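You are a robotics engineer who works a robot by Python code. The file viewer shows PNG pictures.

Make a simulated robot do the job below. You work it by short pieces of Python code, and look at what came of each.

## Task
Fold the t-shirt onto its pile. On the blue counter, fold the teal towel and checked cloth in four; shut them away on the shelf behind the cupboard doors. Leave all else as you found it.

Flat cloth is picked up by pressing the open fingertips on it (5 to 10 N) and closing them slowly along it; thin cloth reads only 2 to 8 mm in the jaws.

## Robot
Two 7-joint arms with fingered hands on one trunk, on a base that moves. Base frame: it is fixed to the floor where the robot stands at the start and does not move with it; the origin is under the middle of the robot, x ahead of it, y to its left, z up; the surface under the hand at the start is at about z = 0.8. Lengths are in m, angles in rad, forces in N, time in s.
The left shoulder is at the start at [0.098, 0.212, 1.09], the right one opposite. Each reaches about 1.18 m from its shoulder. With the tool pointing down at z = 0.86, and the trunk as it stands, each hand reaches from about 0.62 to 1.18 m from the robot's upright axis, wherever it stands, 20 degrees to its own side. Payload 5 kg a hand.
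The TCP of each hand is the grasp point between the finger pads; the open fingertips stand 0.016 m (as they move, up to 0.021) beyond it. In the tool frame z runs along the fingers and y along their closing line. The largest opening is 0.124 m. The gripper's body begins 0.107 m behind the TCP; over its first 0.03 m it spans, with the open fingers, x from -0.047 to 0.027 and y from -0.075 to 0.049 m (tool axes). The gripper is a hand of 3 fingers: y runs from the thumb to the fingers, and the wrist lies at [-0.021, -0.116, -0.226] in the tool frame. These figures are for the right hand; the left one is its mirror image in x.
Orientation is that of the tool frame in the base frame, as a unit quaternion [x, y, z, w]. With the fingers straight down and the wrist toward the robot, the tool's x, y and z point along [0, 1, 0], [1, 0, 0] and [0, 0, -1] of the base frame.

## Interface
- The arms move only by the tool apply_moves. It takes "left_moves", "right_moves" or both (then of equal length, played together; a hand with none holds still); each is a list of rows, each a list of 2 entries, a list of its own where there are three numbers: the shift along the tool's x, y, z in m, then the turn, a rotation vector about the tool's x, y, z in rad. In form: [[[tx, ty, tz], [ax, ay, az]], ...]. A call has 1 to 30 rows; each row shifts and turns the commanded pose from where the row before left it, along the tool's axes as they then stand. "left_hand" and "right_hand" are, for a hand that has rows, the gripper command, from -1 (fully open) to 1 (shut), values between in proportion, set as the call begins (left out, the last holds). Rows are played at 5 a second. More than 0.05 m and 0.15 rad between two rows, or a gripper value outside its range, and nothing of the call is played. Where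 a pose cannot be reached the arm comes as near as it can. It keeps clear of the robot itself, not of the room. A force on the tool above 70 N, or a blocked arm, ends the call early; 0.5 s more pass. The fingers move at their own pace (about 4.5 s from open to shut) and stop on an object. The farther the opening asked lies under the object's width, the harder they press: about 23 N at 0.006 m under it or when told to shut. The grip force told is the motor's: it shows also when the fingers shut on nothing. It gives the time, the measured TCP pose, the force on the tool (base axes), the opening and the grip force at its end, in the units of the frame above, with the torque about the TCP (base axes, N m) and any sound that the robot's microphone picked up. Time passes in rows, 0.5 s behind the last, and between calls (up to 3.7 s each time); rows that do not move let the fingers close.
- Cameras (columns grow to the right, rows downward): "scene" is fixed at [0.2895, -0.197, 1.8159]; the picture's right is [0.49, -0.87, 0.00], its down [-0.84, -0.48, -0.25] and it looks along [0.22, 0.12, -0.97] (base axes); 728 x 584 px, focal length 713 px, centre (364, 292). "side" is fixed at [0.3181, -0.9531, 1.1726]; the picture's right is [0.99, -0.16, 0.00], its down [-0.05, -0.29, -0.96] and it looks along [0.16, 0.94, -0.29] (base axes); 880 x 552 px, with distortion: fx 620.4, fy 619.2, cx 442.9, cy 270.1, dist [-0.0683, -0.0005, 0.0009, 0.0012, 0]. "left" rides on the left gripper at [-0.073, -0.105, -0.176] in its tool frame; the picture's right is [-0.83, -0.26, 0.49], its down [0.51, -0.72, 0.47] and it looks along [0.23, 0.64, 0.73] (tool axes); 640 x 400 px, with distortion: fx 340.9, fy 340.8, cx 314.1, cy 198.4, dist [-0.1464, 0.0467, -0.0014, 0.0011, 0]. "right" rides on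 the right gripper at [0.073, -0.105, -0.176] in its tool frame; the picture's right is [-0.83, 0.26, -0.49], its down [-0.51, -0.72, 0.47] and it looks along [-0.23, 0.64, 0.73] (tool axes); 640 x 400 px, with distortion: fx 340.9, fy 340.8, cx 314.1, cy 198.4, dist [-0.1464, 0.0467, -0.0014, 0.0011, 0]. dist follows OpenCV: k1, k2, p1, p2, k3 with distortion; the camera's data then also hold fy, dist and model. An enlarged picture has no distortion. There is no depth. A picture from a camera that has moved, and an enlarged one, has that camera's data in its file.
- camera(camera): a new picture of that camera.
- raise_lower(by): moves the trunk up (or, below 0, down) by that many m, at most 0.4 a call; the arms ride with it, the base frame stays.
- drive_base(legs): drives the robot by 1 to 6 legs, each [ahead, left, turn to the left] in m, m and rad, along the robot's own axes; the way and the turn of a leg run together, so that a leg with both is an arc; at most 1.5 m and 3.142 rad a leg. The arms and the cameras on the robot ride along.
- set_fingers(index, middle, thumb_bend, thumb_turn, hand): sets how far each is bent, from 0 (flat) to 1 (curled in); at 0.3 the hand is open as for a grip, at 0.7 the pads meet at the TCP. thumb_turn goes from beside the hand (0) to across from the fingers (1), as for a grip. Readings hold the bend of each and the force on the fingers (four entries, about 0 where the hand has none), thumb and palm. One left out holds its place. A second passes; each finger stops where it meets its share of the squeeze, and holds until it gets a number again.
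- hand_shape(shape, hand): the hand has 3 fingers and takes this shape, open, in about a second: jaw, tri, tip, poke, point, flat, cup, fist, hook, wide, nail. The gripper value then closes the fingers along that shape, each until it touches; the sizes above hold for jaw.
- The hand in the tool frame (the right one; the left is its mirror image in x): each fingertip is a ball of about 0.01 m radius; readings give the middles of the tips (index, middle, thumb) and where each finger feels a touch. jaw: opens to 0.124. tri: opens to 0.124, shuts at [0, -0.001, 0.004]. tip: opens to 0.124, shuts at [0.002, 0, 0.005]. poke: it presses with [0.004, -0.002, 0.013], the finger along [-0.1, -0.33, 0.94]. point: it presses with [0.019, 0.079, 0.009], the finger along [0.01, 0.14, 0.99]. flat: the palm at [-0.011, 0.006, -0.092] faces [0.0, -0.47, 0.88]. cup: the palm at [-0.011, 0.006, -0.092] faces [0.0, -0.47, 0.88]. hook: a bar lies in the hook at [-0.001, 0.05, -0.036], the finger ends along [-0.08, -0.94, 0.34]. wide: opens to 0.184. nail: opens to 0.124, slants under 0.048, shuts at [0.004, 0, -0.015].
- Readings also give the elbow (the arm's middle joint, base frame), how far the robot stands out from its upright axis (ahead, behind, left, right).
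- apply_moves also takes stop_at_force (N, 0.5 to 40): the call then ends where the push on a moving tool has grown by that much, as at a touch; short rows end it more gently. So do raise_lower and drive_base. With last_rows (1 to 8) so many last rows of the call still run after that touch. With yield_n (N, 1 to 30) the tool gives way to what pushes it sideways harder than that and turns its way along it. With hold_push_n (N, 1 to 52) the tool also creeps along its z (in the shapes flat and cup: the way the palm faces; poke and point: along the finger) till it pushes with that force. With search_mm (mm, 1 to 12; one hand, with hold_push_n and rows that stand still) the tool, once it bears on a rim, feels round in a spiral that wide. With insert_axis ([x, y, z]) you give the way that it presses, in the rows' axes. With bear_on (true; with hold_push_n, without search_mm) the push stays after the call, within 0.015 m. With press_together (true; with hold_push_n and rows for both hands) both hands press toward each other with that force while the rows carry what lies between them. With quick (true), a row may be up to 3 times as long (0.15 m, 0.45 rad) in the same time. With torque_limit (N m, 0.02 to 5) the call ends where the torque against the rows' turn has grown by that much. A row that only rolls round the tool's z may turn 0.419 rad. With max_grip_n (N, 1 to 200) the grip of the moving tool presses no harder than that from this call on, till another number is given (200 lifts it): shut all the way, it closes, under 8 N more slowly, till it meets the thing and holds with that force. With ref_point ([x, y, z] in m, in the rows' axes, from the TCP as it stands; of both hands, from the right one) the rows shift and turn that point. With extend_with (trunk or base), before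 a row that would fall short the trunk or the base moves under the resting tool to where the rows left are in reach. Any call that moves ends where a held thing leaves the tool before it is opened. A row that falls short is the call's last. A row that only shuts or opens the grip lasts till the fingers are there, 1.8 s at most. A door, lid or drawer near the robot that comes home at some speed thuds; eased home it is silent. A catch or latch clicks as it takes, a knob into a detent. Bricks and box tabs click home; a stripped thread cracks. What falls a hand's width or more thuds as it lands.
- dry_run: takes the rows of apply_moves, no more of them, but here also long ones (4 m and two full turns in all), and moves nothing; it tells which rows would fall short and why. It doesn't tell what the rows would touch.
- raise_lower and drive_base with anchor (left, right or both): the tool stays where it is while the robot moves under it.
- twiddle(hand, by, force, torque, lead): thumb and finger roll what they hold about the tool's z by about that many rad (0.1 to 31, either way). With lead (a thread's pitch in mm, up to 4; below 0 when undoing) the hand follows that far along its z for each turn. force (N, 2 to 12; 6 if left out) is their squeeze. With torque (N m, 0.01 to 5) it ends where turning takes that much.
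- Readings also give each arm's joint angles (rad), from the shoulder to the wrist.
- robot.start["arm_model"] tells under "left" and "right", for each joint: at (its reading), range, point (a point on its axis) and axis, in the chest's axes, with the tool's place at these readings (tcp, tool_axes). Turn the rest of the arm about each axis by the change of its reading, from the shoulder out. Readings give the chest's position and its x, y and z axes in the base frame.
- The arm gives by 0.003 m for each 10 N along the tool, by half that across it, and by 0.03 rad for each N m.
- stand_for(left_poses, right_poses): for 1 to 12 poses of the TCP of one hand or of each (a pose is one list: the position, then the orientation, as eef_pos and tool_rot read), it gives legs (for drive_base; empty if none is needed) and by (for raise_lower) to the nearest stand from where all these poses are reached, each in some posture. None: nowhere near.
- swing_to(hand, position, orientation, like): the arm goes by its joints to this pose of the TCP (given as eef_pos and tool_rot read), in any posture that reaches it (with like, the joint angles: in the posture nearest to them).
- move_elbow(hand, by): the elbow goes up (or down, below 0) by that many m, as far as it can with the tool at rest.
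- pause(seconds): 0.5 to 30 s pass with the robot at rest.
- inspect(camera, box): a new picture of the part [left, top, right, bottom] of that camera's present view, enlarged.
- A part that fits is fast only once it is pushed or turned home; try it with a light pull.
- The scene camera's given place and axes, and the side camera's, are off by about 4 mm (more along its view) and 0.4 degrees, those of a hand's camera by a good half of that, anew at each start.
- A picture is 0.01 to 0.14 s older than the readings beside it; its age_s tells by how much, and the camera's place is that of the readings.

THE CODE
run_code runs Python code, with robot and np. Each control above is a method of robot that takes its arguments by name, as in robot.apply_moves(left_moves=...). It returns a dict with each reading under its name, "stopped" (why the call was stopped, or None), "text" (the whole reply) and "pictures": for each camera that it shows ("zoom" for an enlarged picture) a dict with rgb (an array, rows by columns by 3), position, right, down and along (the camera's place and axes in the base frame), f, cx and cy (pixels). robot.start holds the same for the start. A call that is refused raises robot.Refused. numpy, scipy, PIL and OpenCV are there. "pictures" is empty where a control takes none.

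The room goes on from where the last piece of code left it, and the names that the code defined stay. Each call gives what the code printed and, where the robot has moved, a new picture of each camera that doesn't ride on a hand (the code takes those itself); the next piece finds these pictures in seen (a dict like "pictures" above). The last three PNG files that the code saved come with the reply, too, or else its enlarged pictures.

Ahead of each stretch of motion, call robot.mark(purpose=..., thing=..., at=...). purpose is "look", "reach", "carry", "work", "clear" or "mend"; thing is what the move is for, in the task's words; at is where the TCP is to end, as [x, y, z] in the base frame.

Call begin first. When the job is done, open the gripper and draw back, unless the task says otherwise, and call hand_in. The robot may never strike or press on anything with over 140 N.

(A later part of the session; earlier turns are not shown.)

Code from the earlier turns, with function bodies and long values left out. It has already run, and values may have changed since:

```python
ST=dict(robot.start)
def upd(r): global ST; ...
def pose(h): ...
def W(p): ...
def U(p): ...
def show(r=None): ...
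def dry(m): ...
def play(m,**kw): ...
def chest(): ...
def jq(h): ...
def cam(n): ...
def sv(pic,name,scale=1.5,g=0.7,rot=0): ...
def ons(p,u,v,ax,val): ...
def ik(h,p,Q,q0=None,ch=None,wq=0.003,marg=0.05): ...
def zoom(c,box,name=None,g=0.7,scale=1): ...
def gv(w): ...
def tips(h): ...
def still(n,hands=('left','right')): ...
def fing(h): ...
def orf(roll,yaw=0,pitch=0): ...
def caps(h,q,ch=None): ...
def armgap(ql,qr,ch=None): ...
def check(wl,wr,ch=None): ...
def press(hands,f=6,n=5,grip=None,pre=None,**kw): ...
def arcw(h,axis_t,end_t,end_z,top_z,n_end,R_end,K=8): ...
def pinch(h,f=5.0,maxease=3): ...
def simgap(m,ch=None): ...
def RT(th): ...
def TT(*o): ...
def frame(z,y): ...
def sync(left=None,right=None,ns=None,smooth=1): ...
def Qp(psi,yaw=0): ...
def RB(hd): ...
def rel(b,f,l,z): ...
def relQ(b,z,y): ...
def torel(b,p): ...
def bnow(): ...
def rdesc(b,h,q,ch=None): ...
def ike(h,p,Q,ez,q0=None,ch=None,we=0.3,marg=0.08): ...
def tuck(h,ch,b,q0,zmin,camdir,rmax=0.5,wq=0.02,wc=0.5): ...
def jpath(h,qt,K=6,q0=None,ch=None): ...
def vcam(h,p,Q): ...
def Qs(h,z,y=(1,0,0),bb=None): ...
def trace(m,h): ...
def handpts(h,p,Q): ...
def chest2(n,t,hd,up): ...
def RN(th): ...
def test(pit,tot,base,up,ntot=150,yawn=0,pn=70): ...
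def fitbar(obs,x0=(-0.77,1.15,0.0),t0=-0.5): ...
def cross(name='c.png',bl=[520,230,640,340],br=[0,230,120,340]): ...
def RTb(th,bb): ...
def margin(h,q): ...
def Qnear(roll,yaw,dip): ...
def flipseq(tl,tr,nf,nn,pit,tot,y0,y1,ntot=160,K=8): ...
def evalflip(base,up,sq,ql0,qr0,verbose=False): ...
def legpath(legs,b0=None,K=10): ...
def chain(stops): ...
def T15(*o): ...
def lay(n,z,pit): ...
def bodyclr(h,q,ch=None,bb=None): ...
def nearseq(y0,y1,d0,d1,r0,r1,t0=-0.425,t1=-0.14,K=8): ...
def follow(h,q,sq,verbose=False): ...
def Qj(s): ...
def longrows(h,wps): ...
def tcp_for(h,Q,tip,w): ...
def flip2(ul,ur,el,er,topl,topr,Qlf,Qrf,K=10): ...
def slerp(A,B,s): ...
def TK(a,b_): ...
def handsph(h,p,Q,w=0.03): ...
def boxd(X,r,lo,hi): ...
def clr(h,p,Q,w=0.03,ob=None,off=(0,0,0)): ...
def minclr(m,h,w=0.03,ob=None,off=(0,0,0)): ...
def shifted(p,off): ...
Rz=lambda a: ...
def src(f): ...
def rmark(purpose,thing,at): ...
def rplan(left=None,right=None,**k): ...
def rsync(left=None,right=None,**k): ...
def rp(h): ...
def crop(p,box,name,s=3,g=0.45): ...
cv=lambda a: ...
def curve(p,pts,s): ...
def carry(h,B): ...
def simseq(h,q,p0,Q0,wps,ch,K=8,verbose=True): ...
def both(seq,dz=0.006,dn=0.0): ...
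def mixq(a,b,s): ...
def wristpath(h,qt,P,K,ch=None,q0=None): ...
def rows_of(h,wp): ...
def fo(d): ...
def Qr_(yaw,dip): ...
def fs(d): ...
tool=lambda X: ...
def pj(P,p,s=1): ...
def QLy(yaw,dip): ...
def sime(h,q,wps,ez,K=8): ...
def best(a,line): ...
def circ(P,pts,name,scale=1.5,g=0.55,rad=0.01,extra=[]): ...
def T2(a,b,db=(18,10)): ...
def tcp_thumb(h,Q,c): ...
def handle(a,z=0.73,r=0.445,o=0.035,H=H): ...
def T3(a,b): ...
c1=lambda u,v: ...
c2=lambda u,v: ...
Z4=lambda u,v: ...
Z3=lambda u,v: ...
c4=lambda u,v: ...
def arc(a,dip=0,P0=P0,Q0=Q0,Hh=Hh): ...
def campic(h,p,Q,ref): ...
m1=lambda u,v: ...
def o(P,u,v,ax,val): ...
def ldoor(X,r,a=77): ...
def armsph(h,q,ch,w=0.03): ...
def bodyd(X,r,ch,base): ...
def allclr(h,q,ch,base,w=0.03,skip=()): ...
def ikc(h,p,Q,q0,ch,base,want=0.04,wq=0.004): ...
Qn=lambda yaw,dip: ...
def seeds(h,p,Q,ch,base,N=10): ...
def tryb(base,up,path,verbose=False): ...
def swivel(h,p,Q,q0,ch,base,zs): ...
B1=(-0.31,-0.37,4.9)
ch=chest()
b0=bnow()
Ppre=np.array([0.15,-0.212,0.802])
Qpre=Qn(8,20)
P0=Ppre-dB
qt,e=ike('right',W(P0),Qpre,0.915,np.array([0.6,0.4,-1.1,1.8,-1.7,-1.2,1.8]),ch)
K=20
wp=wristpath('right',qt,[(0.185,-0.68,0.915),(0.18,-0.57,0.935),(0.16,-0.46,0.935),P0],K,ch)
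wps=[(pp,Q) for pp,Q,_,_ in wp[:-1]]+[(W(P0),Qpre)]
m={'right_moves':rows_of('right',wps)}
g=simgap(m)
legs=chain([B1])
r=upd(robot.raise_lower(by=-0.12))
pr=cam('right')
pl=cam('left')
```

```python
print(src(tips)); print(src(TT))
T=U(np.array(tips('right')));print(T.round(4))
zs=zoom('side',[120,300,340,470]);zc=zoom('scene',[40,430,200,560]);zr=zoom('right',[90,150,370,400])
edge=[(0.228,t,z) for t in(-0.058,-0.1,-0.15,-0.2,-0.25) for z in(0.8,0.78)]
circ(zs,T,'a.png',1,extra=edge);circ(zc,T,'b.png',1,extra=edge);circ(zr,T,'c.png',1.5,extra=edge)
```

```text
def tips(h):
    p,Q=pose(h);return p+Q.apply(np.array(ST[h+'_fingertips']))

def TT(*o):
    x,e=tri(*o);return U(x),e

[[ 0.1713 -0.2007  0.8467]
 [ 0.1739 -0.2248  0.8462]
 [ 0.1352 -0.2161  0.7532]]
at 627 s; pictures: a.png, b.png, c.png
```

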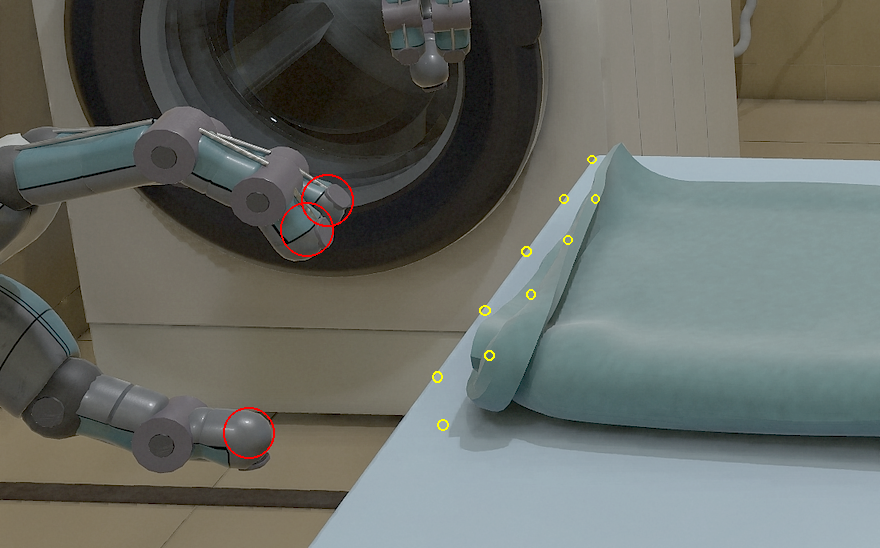

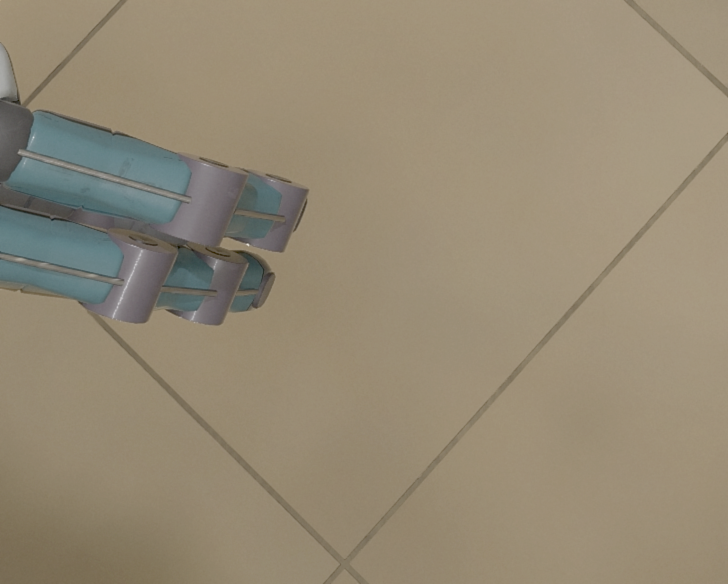

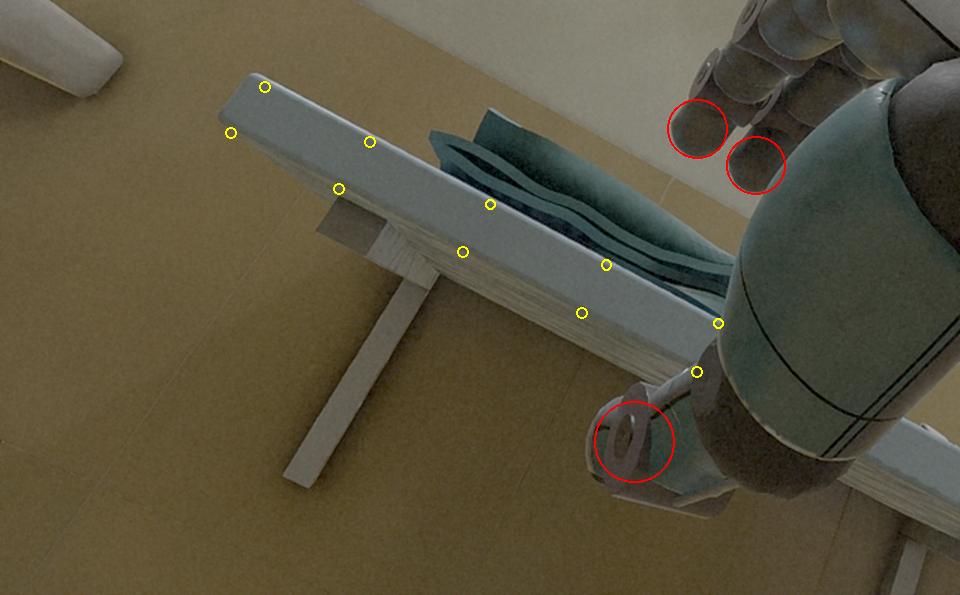

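```python
def tcp_for(ft,Q,w):
    "TCP (room) that puts the middle of the two fingertips at ft"
    return np.array(ft)-U(Q.apply([-0.004,0.01+w/2,0.005]))
Qg=Qn(6,20);wg=0.088;tt=-0.212
wps=[(tcp_for((0.225,tt,0.859),Qg,wg),Qg),(tcp_for((0.285,tt,0.859),Qg,wg),Qg),(tcp_for((0.30,tt,0.845),Qg,wg),Qg)]
m=rplan(right=wps,step=0.025,smooth=0.015)
print(len(m['right_moves']),minclr(m,'right',wg,{'slab':([0.225,-0.688,0.781],[0.69,-0.058,0.804])}))
rmark('reach','teal towel',tcp_for((0.30,tt,0.83),Qg,wg))
r=play(m,right_hand=gv(wg));show(r)
F0=U(ST['right_ft_force']);print(F0)
m=rplan(right=[(tcp_for((0.30,tt,0.815),Qg,wg),Qg)],n=10)
r=play(m,stop_at_force=2.5);show(r);print(U(np.array(tips('right'))).round(4),U(ST['right_ft_force'])-F0)
zs=zoom('side',[150,300,430,480],'a.png');zr=zoom('right',[90,100,440,400],'c.png')
```

```text
8 {'slab': 0.01}
stopped: None | clock 629.6 | sound []
left room [0.0636 0.1682 0.7656] z-ax [ 0.22 -0.6  -0.77] y-ax [ 0.26 -0.72  0.64] F [-1.2  0.4 -2. ] w 0.0252 gf 0.0 elb [-0.27  0.32  1.21]
right room [ 0.2771 -0.2103  0.7955] z-ax [ 0.93  0.1  -0.34] y-ax [0.34 0.03 0.94] F [0.8 1.9 3.5] w 0.086 gf 0.0 elb [-0.18 -0.65  0.74]
base room [-0.3067 -0.3718] 5.1 chest [-0.2498 -0.3676  1.2235] out [0.63, 0.27, 0.81, 0.37]
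[0.8392 1.9041 3.5   ]
stopped: stopped in row 8 (right hand): the force on the tool changed by as much as was asked; the commanded pose now lies on the row's line, as far along as the tool got | clock 631.8 | sound []
left room [0.0636 0.1682 0.7655] z-ax [ 0.22 -0.6  -0.77] y-ax [ 0.26 -0.72  0.64] F [-1.2  0.4 -1.9] w 0.0252 gf 0.1 elb [-0.27  0.32  1.21]
right room [ 0.2763 -0.2102  0.7764] z-ax [ 0.93  0.1  -0.34] y-ax [0.34 0.03 0.94] F [2.  2.  5.9] w 0.0868 gf 0.0 elb [-0.18 -0.65  0.74]
base room [-0.3066 -0.3718] 5.1 chest [-0.2498 -0.3676  1.2235] out [0.63, 0.27, 0.81, 0.37]
[[ 0.2986 -0.1996  0.8256]
 [ 0.3001 -0.2235  0.8265]
 [ 0.2613 -0.2114  0.7234]] [1.196  0.1399 2.4   ]
at 632 s; pictures: scene, side, a.png, c.png
```

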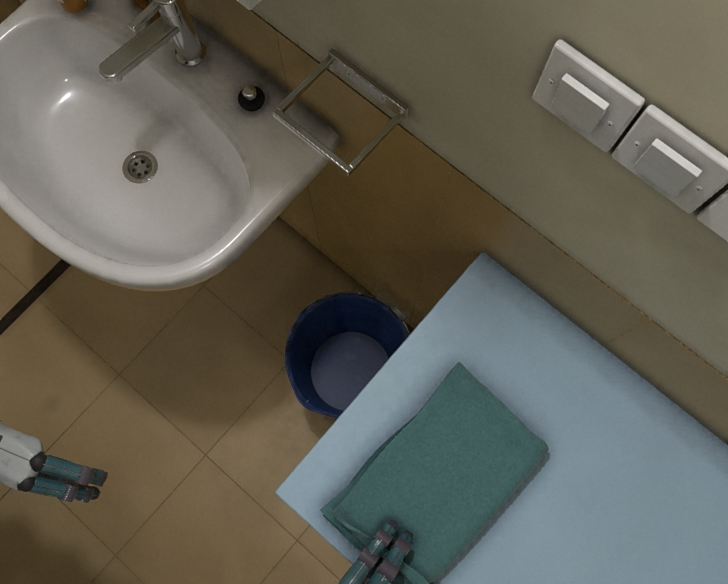

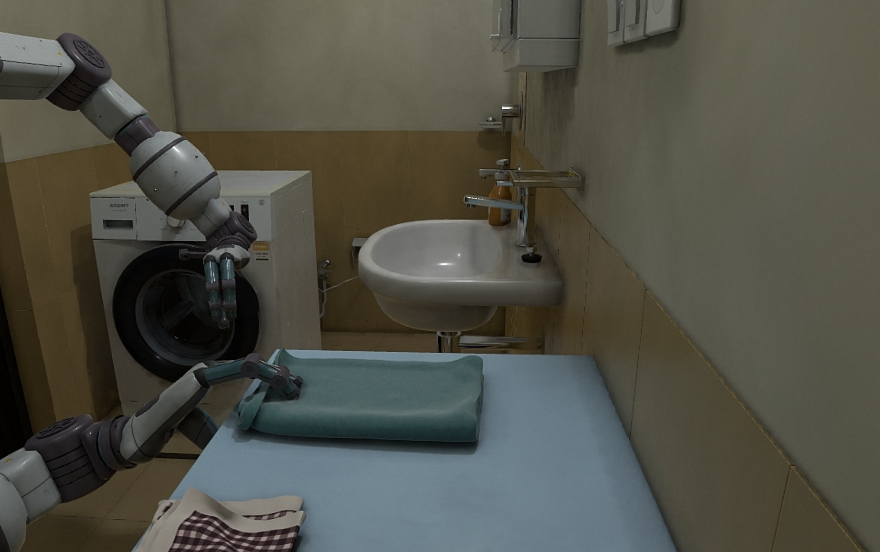

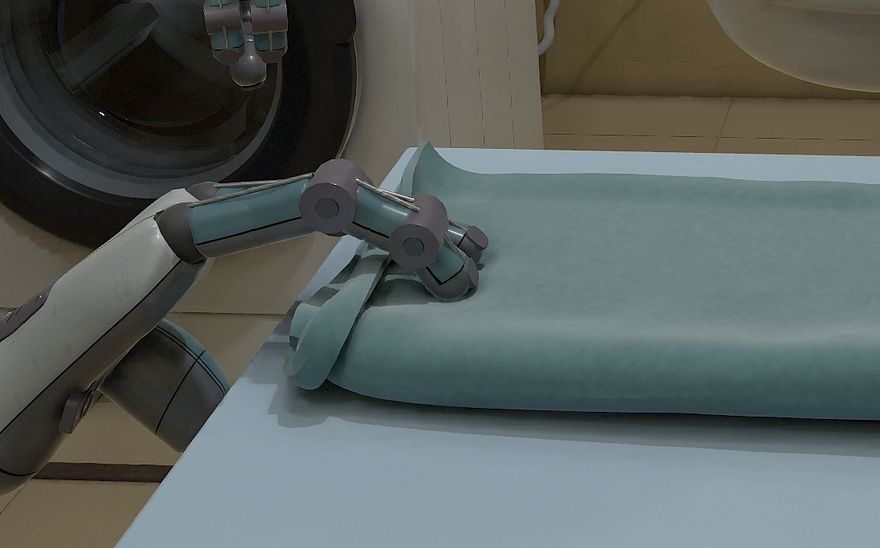

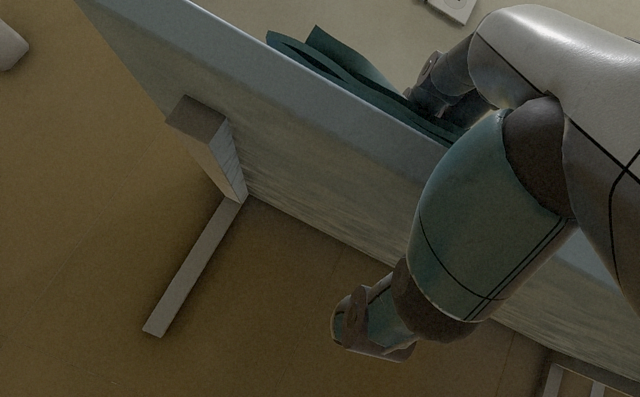

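```python
wg=0.0868
ft=U(np.array(tips('right')))[:2].mean(0);print(ft, tcp_for(ft,pose('right')[1],wg)-rp('right'))
off=rp('right')-tcp_for(ft,pose('right')[1],wg)
wps=[]
for s in np.linspace(0,1,11)[1:]:
    e=s*s*(3-2*s)*0.5+0.5*s;Q=Qn(6-2*e,20-7*e);wps.append((W(tcp_for((ft[0]-(ft[0]-0.232)*e,ft[1],ft[2]-0.001*min(1,3*s)),Q,wg)+off),Q))
m={'right_moves':rows_of('right',wps)}
rmark('work','teal towel',U(wps[-1][0]))
r=play(m);show(r);print(U(np.array(tips('right'))).round(4),U(ST['right_ft_force'])-F0)
zs=zoom('side',[120,300,400,480],'a.png');zr=zoom('right',[90,100,440,400],'c.png',scale=1.4);zl=zoom('left',[260,80,420,200],'b.png')
```

```text
[ 0.2993 -0.2115  0.8261] [-0.0002  0.0005  0.0012]
stopped: None | clock 634.3 | sound []
left room [0.0635 0.1681 0.7656] z-ax [ 0.22 -0.6  -0.77] y-ax [ 0.26 -0.72  0.64] F [-1.2  0.5 -2. ] w 0.0252 gf 0.2 elb [-0.27  0.32  1.21]
right room [ 0.2157 -0.2099  0.7741] z-ax [ 0.97  0.07 -0.23] y-ax [0.23 0.02 0.97] F [1.9 1.5 6.3] w 0.0862 gf 0.2 elb [-0.2  -0.65  0.74]
base room [-0.3067 -0.3718] 5.1 chest [-0.2499 -0.3677  1.2235] out [0.56, 0.27, 0.81, 0.37]
[[ 0.2316 -0.1995  0.8244]
 [ 0.2335 -0.2234  0.8249]
 [ 0.2071 -0.2108  0.7197]] [ 1.0991 -0.3899  2.8   ]
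at 634 s; pictures: scene, side, a.png, c.png, b.png
```

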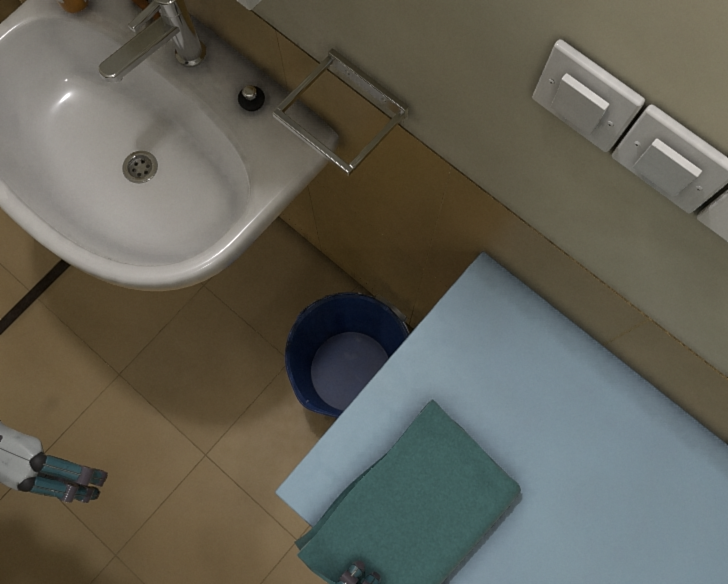

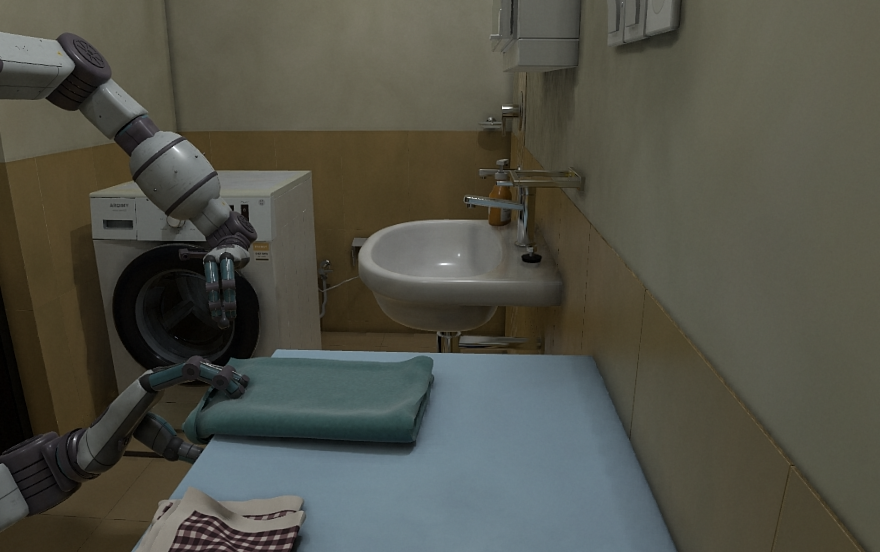

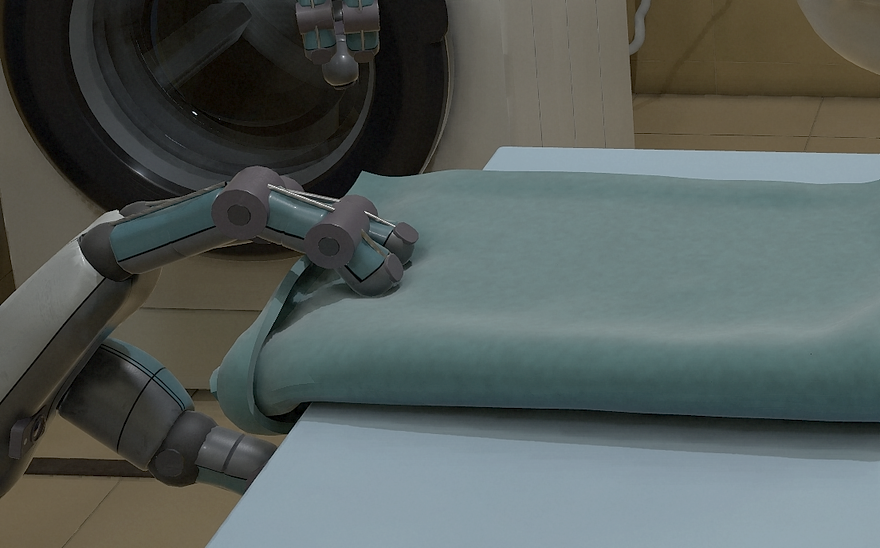

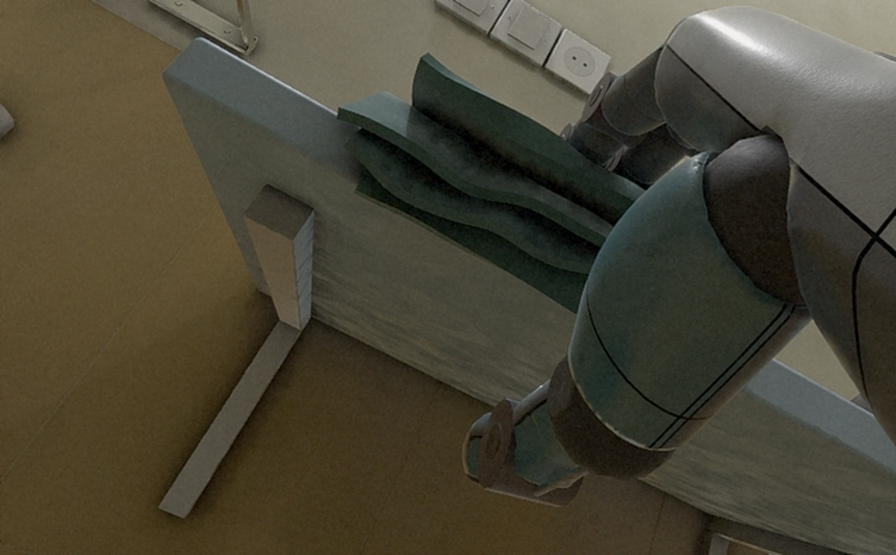

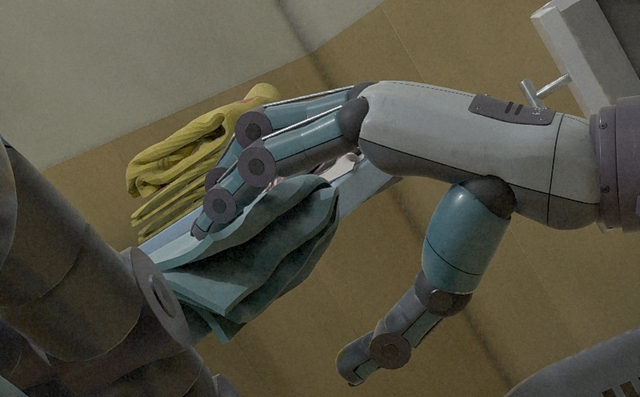

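```python
print('bottom corner',TT((zr,357/1.4,190/1.4),(zl,225,343)))
print('2nd corner',TT((zr,346/1.4,150/1.4),(zl,213,330)))
print('3rd corner',TT((zr,340/1.4,113/1.4),(zl,200,307)))
for t in(-0.19,-0.2,-0.21):print(t,ons(zr,580/1.4,310/1.4,1,t).round(3))
for n in(0.19,0.2,0.21):print(n,ons(zr,580/1.4,310/1.4,0,n).round(3))
for t in(-0.18,-0.21,-0.24):print(t,ons(zl,285,302,1,t).round(3),ons(zl,310,275,1,t).round(3))
print(U(zl['position']))
```

```text
bottom corner (array([ 0.2192, -0.1298,  0.776 ]), [0.0009, 0.0009])
2nd corner (array([ 0.2144, -0.1197,  0.7856]), [0.0008, 0.0008])
3rd corner (array([ 0.2096, -0.1121,  0.7971]), [0.0013, 0.0013])
-0.19 [ 0.124 -0.19   0.746]
-0.2 [ 0.151 -0.2    0.755]
-0.21 [ 0.179 -0.21   0.764]
0.19 [ 0.19  -0.214  0.767]
0.2 [ 0.2   -0.218  0.77 ]
0.21 [ 0.21  -0.221  0.774]
-0.18 [ 0.206 -0.18   0.772] [ 0.185 -0.18   0.778]
-0.21 [ 0.223 -0.21   0.768] [ 0.201 -0.21   0.774]
-0.24 [ 0.239 -0.24   0.764] [ 0.216 -0.24   0.771]
[-0.0709  0.3247  0.8348]
at 634 s; pictures: none, as the robot has not moved
```

```python
Tp=np.array(ST['right_fingertips']);print(Tp)
ft=U(np.array(tips('right')))[:2].mean(0)
def tcp2(ft,Q,w): return np.array(ft)-U(Q.apply([-0.004,0.009+w/2,0.005]))
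off=rp('right')-tcp2(ft,pose('right')[1],0.0862);print(off)
wps=[];N=10
for k in range(1,N+1):
    w=max(0.0862-0.0055*k,0.039);s=min(k/8,1);Q=Qn(4,13-10*s)
    wps.append((W(tcp2((ft[0],ft[1],ft[2]+0.0005),Q,w)+off),Q))
m={'right_moves':rows_of('right',wps)}
p,Q=wps[-1];print('thumb',U(p+Q.apply([0,-0.031,0.004])).round(4),'tcp',U(p).round(4));dry(m)
rmark('reach','teal towel',U(p))
r=play(m,right_hand=gv(0.041));show(r);print(U(np.array(tips('right'))).round(4),U(ST['right_ft_force'])-F0)
zs=zoom('side',[120,300,400,480],'a.png');zr=zoom('right',[160,140,440,400],'c.png',scale=1.4,g=0.55);zl=zoom('left',[280,100,400,190],'b.png',g=0.55,scale=1.3)
```

```text
[[ 0.0089  0.0528  0.0047]
 [-0.0151  0.0532  0.0048]
 [ 0.0001 -0.0549  0.004 ]]
[ 0.0001 -0.0009 -0.0009]
thumb [ 0.2283 -0.2087  0.7648] tcp [ 0.2259 -0.2088  0.796 ]
every row is in reach
right fingertips at the last pose, as now bent (base frame): [[0.188, -0.242, 0.848], [0.185, -0.266, 0.848], [0.18, -0.249, 0.74]]
stopped: None | clock 636.9 | sound []
left room [0.0636 0.1682 0.7655] z-ax [ 0.22 -0.6  -0.77] y-ax [ 0.26 -0.72  0.64] F [-1.1  0.5 -2. ] w 0.0252 gf 0.1 elb [-0.27  0.32  1.21]
right room [ 0.2255 -0.2091  0.7954] z-ax [ 1.    0.07 -0.05] y-ax [ 0.05 -0.    1.  ] F [2.2 2.4 6.5] w 0.0382 gf 6.4 elb [-0.17 -0.65  0.74]
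base room [-0.3066 -0.3718] 5.1 chest [-0.2497 -0.3676  1.2235] out [0.56, 0.27, 0.81, 0.38]
[[ 0.2306 -0.2     0.821 ]
 [ 0.232  -0.2254  0.8227]
 [ 0.2258 -0.208   0.7729]] [1.3326 0.4736 3.    ]
at 637 s; pictures: scene, side, a.png, c.png, b.png
```

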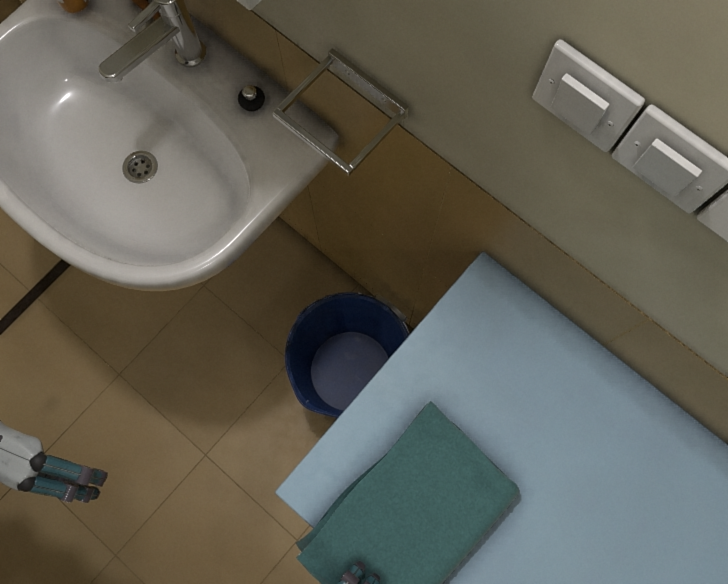

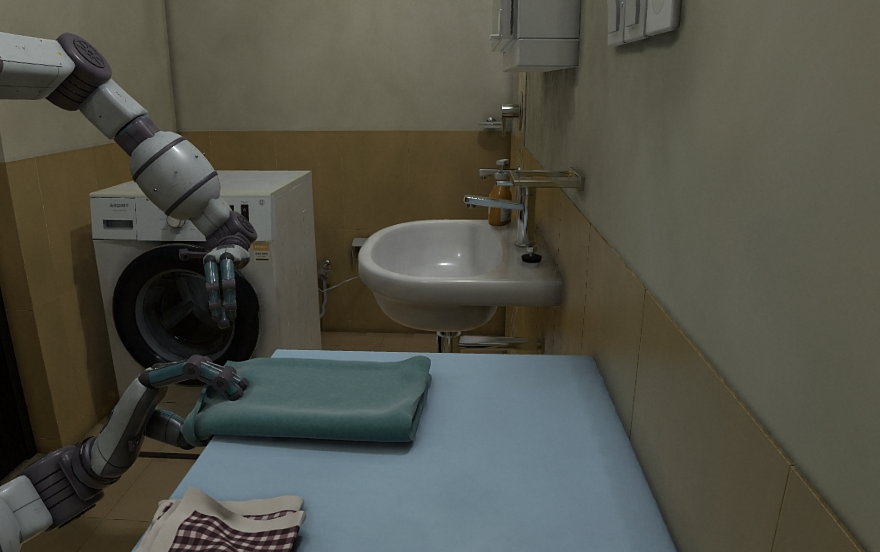

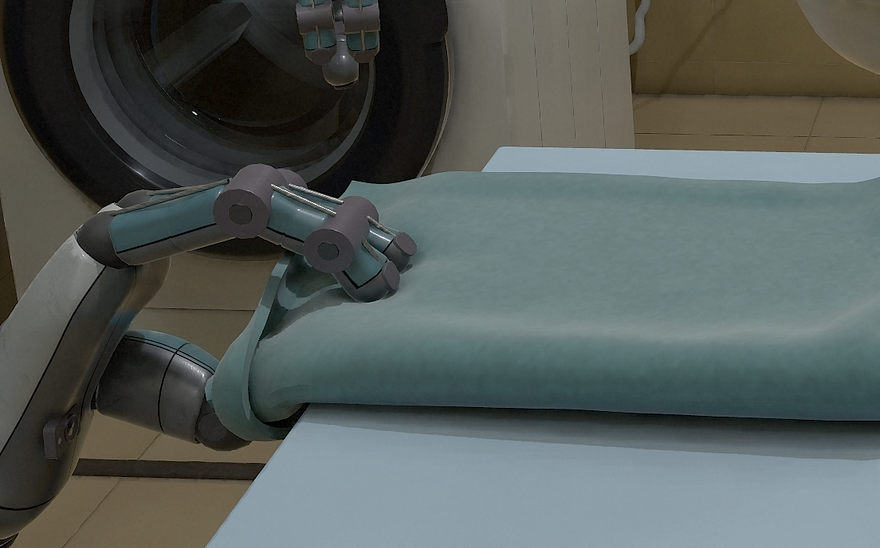

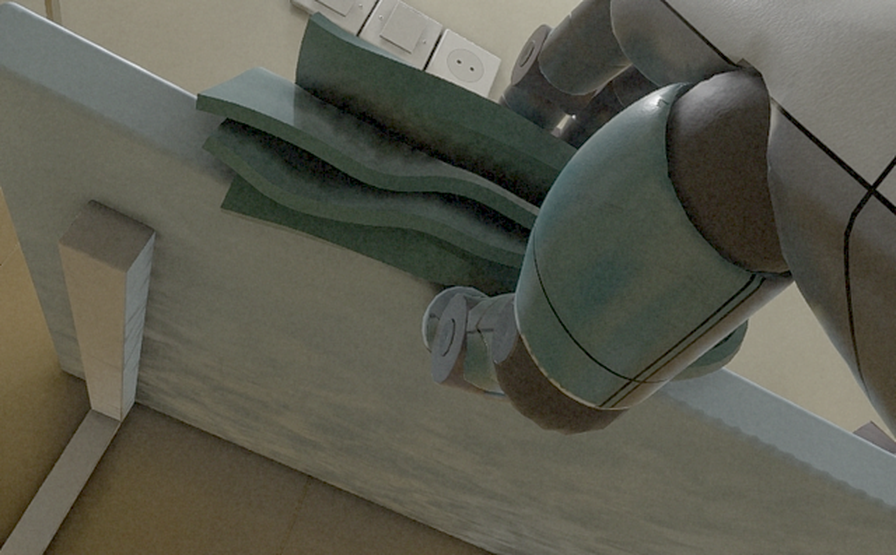

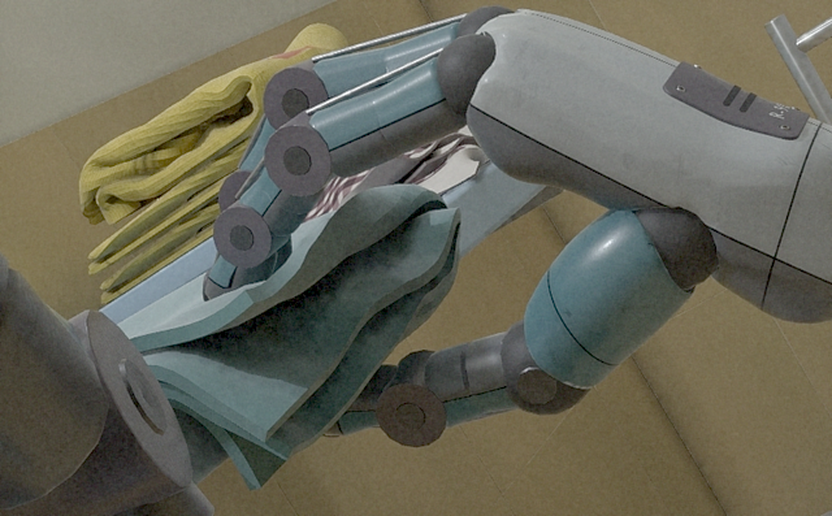

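```python
print(ST['right_finger forces'],ST['right_bend'],ST.get('right_touch'),np.array(ST['right_fingertips']))
print([l for l in r['text'].split('\n') if 'right' in l][:14])
T=U(np.array(tips('right')));edge=[(0.226,t,z) for t in(-0.1,-0.15,-0.2,-0.21,-0.25,-0.3,-0.35) for z in(0.803,0.783)]
circ(zr,T,'c.png',1.5,extra=edge)
```

```text
[0.0, 0.0, 0.0, 0.0, 4.5, 0.0] [0.6, 0.59, 0.59, 1.0] [None, None, [0.0001, -0.0138, 0.0041]] [[ 0.0089  0.0258  0.0043]
 [-0.0166  0.0276  0.0038]
 [ 0.001  -0.0225  0.0016]]
['right_eef_pos: [0.1796, -0.2497, 0.7954]', 'right_tool_rot: [0.546, 0.478, 0.455, 0.515]', 'right_ft_force: [2.6, 1.9, 6.5]', 'right_ft_torque: [0.12, 0.44, -0.36]', 'right_grip_width: 0.0382', 'right_finger_force: 6.4', 'right_shape: jaw', 'right_bend: [0.6, 0.59, 0.59, 1.0]', 'right_finger forces: [0.0, 0.0, 0.0, 0.0, 4.5, 0.0]', 'right_fingertips: [[0.0089, 0.0258, 0.0043], [-0.0166, 0.0276, 0.0038], [0.001, -0.0225, 0.0016]]', 'right_touch: [-, -, [0.0001, -0.0138, 0.0041]]', 'right_joint angles: [0.548, 0.236, -1.1, 1.73, -2.079, -1.223, 1.866]', 'right_elbow: [-0.2971, -0.6071, 0.742]', "right joints allow a turn about the tool's z of: [1.571, -1.047]"]
at 637 s; pictures: c.png
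```

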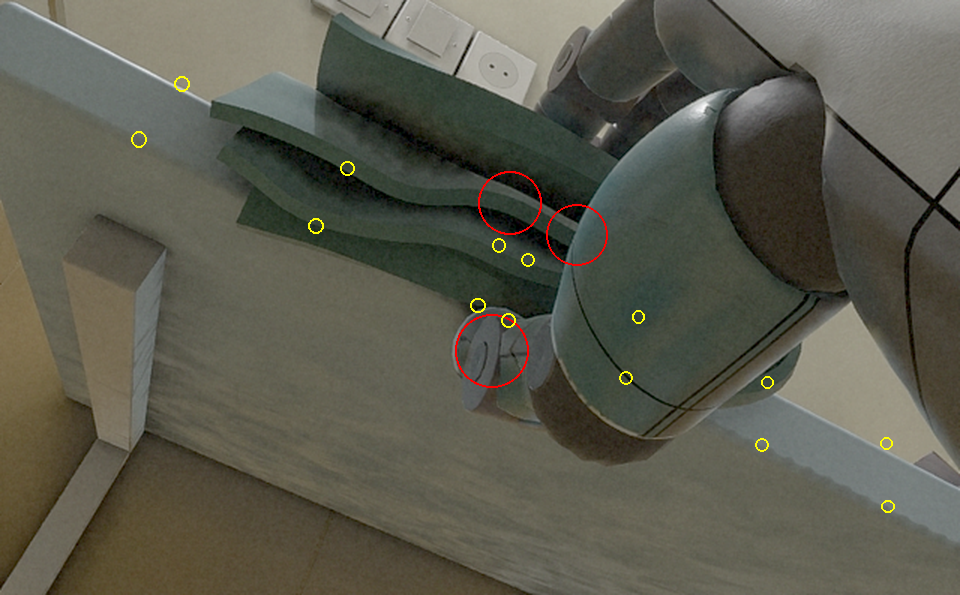

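```python
p=rp('right');Q1=Qn(4,12)
rmark('reach','teal towel',(0.2115,p[1],0.815))
m=rsync(right=[((0.2125,p[1],0.7955),Q1)],ns=[3],smooth=0)
r=play(m);print(U(np.array(tips('right'))).round(4),ST['right_finger forces'],U(ST['right_ft_force'])-F0)
assert not r['stopped']
m=rsync(right=[((0.210,p[1],0.807),Q1),((0.2105,p[1],0.816),Q1),((0.2105,p[1],0.816),Q1)],ns=[3,3,2],smooth=0)
r=play(m,right_hand=1);show(r);print(U(np.array(tips('right'))).round(4),ST['right_finger forces'],U(ST['right_ft_force'])-F0)
zs=zoom('side',[120,300,400,480],'a.png');zr=zoom('right',[160,140,440,400],'c.png',scale=1.4,g=0.55);zl=zoom('left',[280,100,400,190],'b.png',g=0.55,scale=1.3)
```

```text
[[ 0.2215 -0.198   0.8221]
 [ 0.2233 -0.2236  0.8238]
 [ 0.2097 -0.2089  0.7689]] [0.0, 0.2, 0.0, 0.0, 0.0, 0.0] [ 0.8238 -0.0374  3.1   ]
stopped: None | clock 640.1 | sound []
left room [0.0636 0.1682 0.7655] z-ax [ 0.22 -0.6  -0.77] y-ax [ 0.26 -0.72  0.64] F [-1.1  0.4 -1.9] w 0.0252 gf 0.0 elb [-0.27  0.32  1.21]
right room [ 0.2106 -0.2092  0.8153] z-ax [ 0.98  0.07 -0.21] y-ax [0.21 0.01 0.98] F [1.2 1.9 3.6] w 0.0125 gf 22.4 elb [-0.21 -0.66  0.74]
base room [-0.3067 -0.3718] 5.1 chest [-0.2498 -0.3676  1.2235] out [0.55, 0.27, 0.81, 0.37]
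[[ 0.2189 -0.201   0.83  ]
 [ 0.219  -0.224   0.8285]
 [ 0.2097 -0.2069  0.8062]] [0.0, 0.0, 0.1, 0.0, 0.0, 0.0] [ 0.3139 -0.0385  0.1   ]
at 640 s; pictures: scene, side, a.png, c.png, b.png
```

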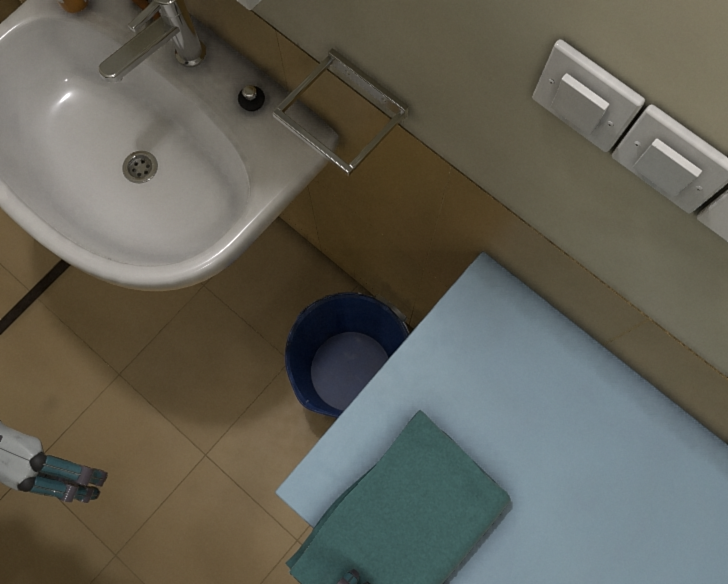

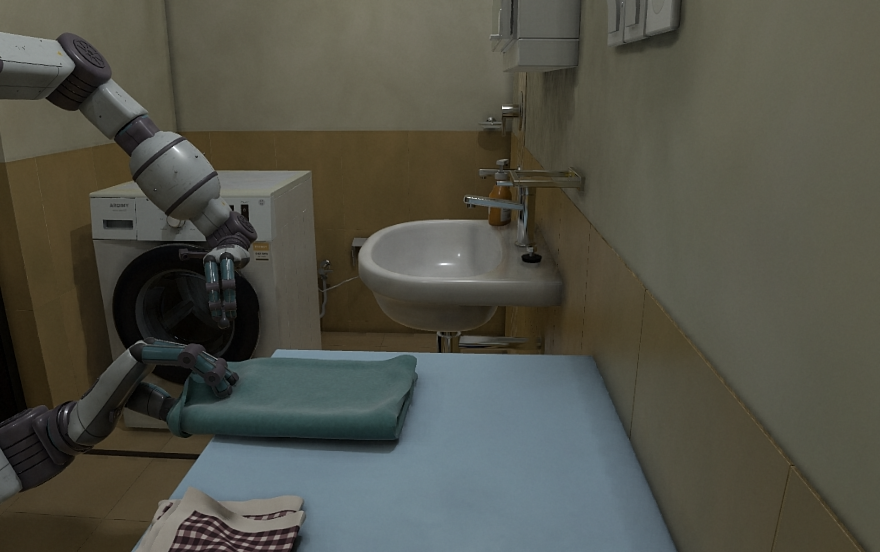

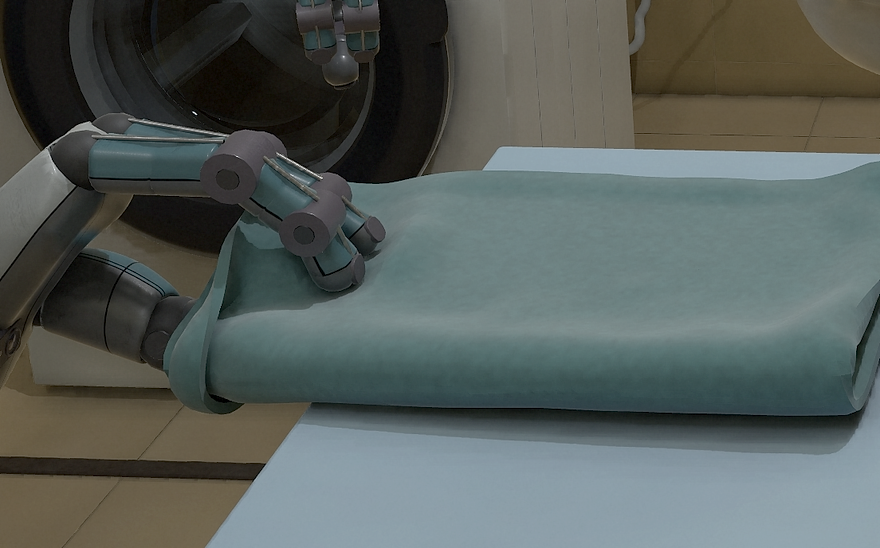

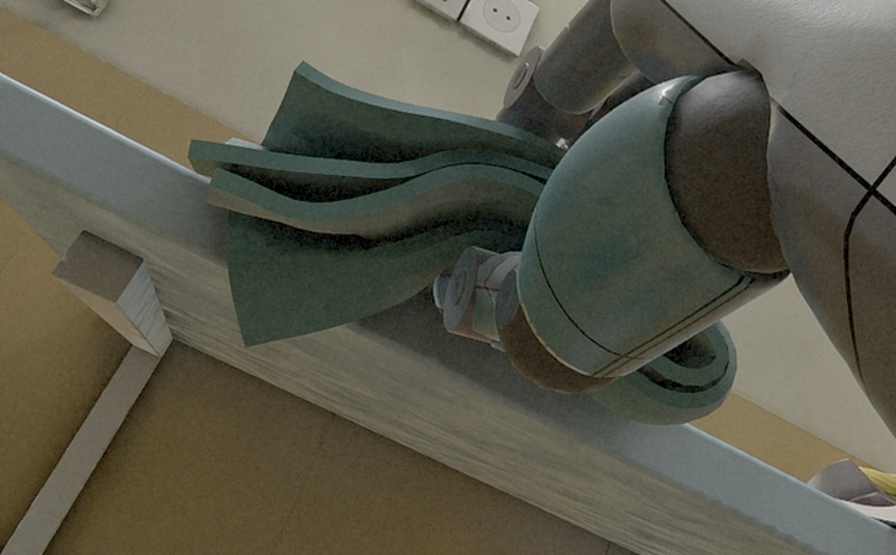

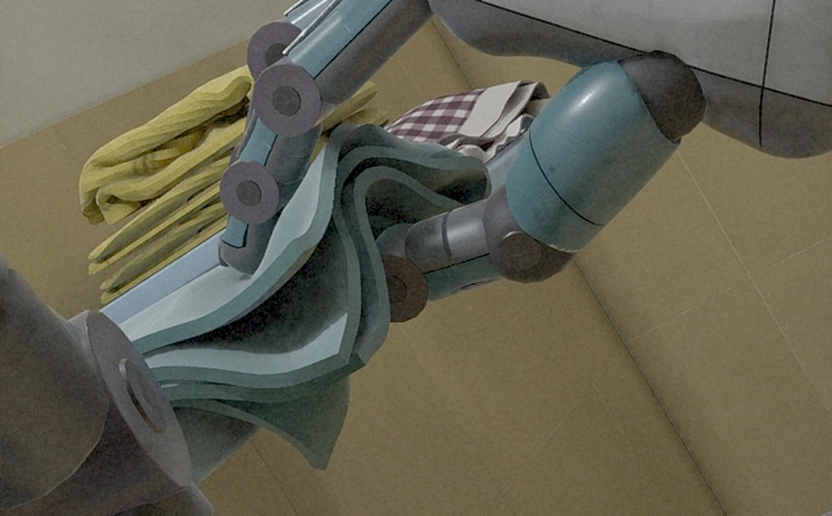

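```python
ch=chest();B1=bnow()
def simarm(m,h='right',w=0.012,every=2,skip=()):
    q=jq(h);ch=chest();b=bnow()
    for i,(p,Q) in enumerate(trace(m,h)):
        q,e=ik(h,p,Q,q,ch);D,a,A,pts=allclr(h,q,ch,b,w,skip);ks=sorted(D,key=lambda k:D[k].min())[:3]
        if i%every==every-1 or i==len(m[h+'_moves'])-1:print(i,U(p).round(3),q.round(2),'e%.3f'%e,' '.join('%s%.3f'%(k,D[k].min()) for k in ks),'elb',U(pts[3]).round(2))
    return q
wps=[((0.205,-0.21,0.87),Qn(4,12)),((0.215,-0.215,0.98),Qn(2,5)),((0.23,-0.23,1.07),Qn(0,-5))]
m=rplan(right=wps,step=0.03,smooth=0.04);simarm(m);dry(m)
rmark('carry','teal towel',wps[-1][0])
r=play(m);show(r);print(jq('right').round(2))
zs=zoom('side',[100,130,460,460],'a.png');zl=zoom('left',[200,0,440,180],'b.png',g=0.55,scale=1.3);pr=cam('right');sv(pr,'c.png',1.4)
```

```text
1 [ 0.207 -0.21   0.85 ] [ 0.46  0.22 -1.05  1.97 -1.9  -1.07  1.61] e0.000 body0.001 counter0.020 ldoor0.266 elb [-0.21 -0.65  0.74]
3 [ 0.208 -0.212  0.904] [ 0.47  0.21 -1.04  2.05 -1.89 -1.03  1.51] e0.000 body0.008 counter0.068 ldoor0.265 elb [-0.21 -0.64  0.74]
5 [ 0.213 -0.214  0.957] [ 0.5   0.18 -1.03  2.11 -1.89 -1.    1.44] e0.000 body0.011 counter0.114 ldoor0.257 elb [-0.2  -0.63  0.74]
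7 [ 0.22 -0.22  1.01] [ 0.54  0.17 -1.01  2.16 -1.9  -0.98  1.4 ] e0.000 body0.018 counter0.152 ldoor0.241 elb [-0.18 -0.62  0.74]
9 [ 0.228 -0.228  1.058] [ 0.59  0.16 -1.    2.18 -1.93 -0.95  1.38] e0.000 body0.028 counter0.184 ldoor0.219 elb [-0.15 -0.62  0.74]
10 [ 0.23 -0.23  1.07] [ 0.61  0.16 -0.99  2.19 -1.93 -0.95  1.37] e0.000 body0.031 counter0.183 ldoor0.213 elb [-0.14 -0.62  0.74]
every row is in reach
right fingertips at the last pose, as now bent (base frame): [[0.186, -0.264, 1.086], [0.18, -0.287, 1.083], [0.184, -0.27, 1.06]]
stopped: None | clock 643.1 | sound []
left room [0.0636 0.1682 0.7654] z-ax [ 0.22 -0.6  -0.77] y-ax [ 0.26 -0.72  0.64] F [-1.1  0.6 -2. ] w 0.0252 gf 0.0 elb [-0.27  0.32  1.21]
right room [ 0.231  -0.2304  1.0702] z-ax [ 1.   -0.    0.08] y-ax [-0.08  0.    1.  ] F [2.6 3.  3.2] w 0.0091 gf 23.1 elb [-0.15 -0.61  0.74]
base room [-0.3067 -0.3718] 5.1 chest [-0.2497 -0.3675  1.2235] out [0.57, 0.27, 0.81, 0.35]
[ 0.6   0.15 -0.99  2.19 -1.93 -0.94  1.36]
at 644 s; pictures: scene, side, a.png, b.png, c.png
```

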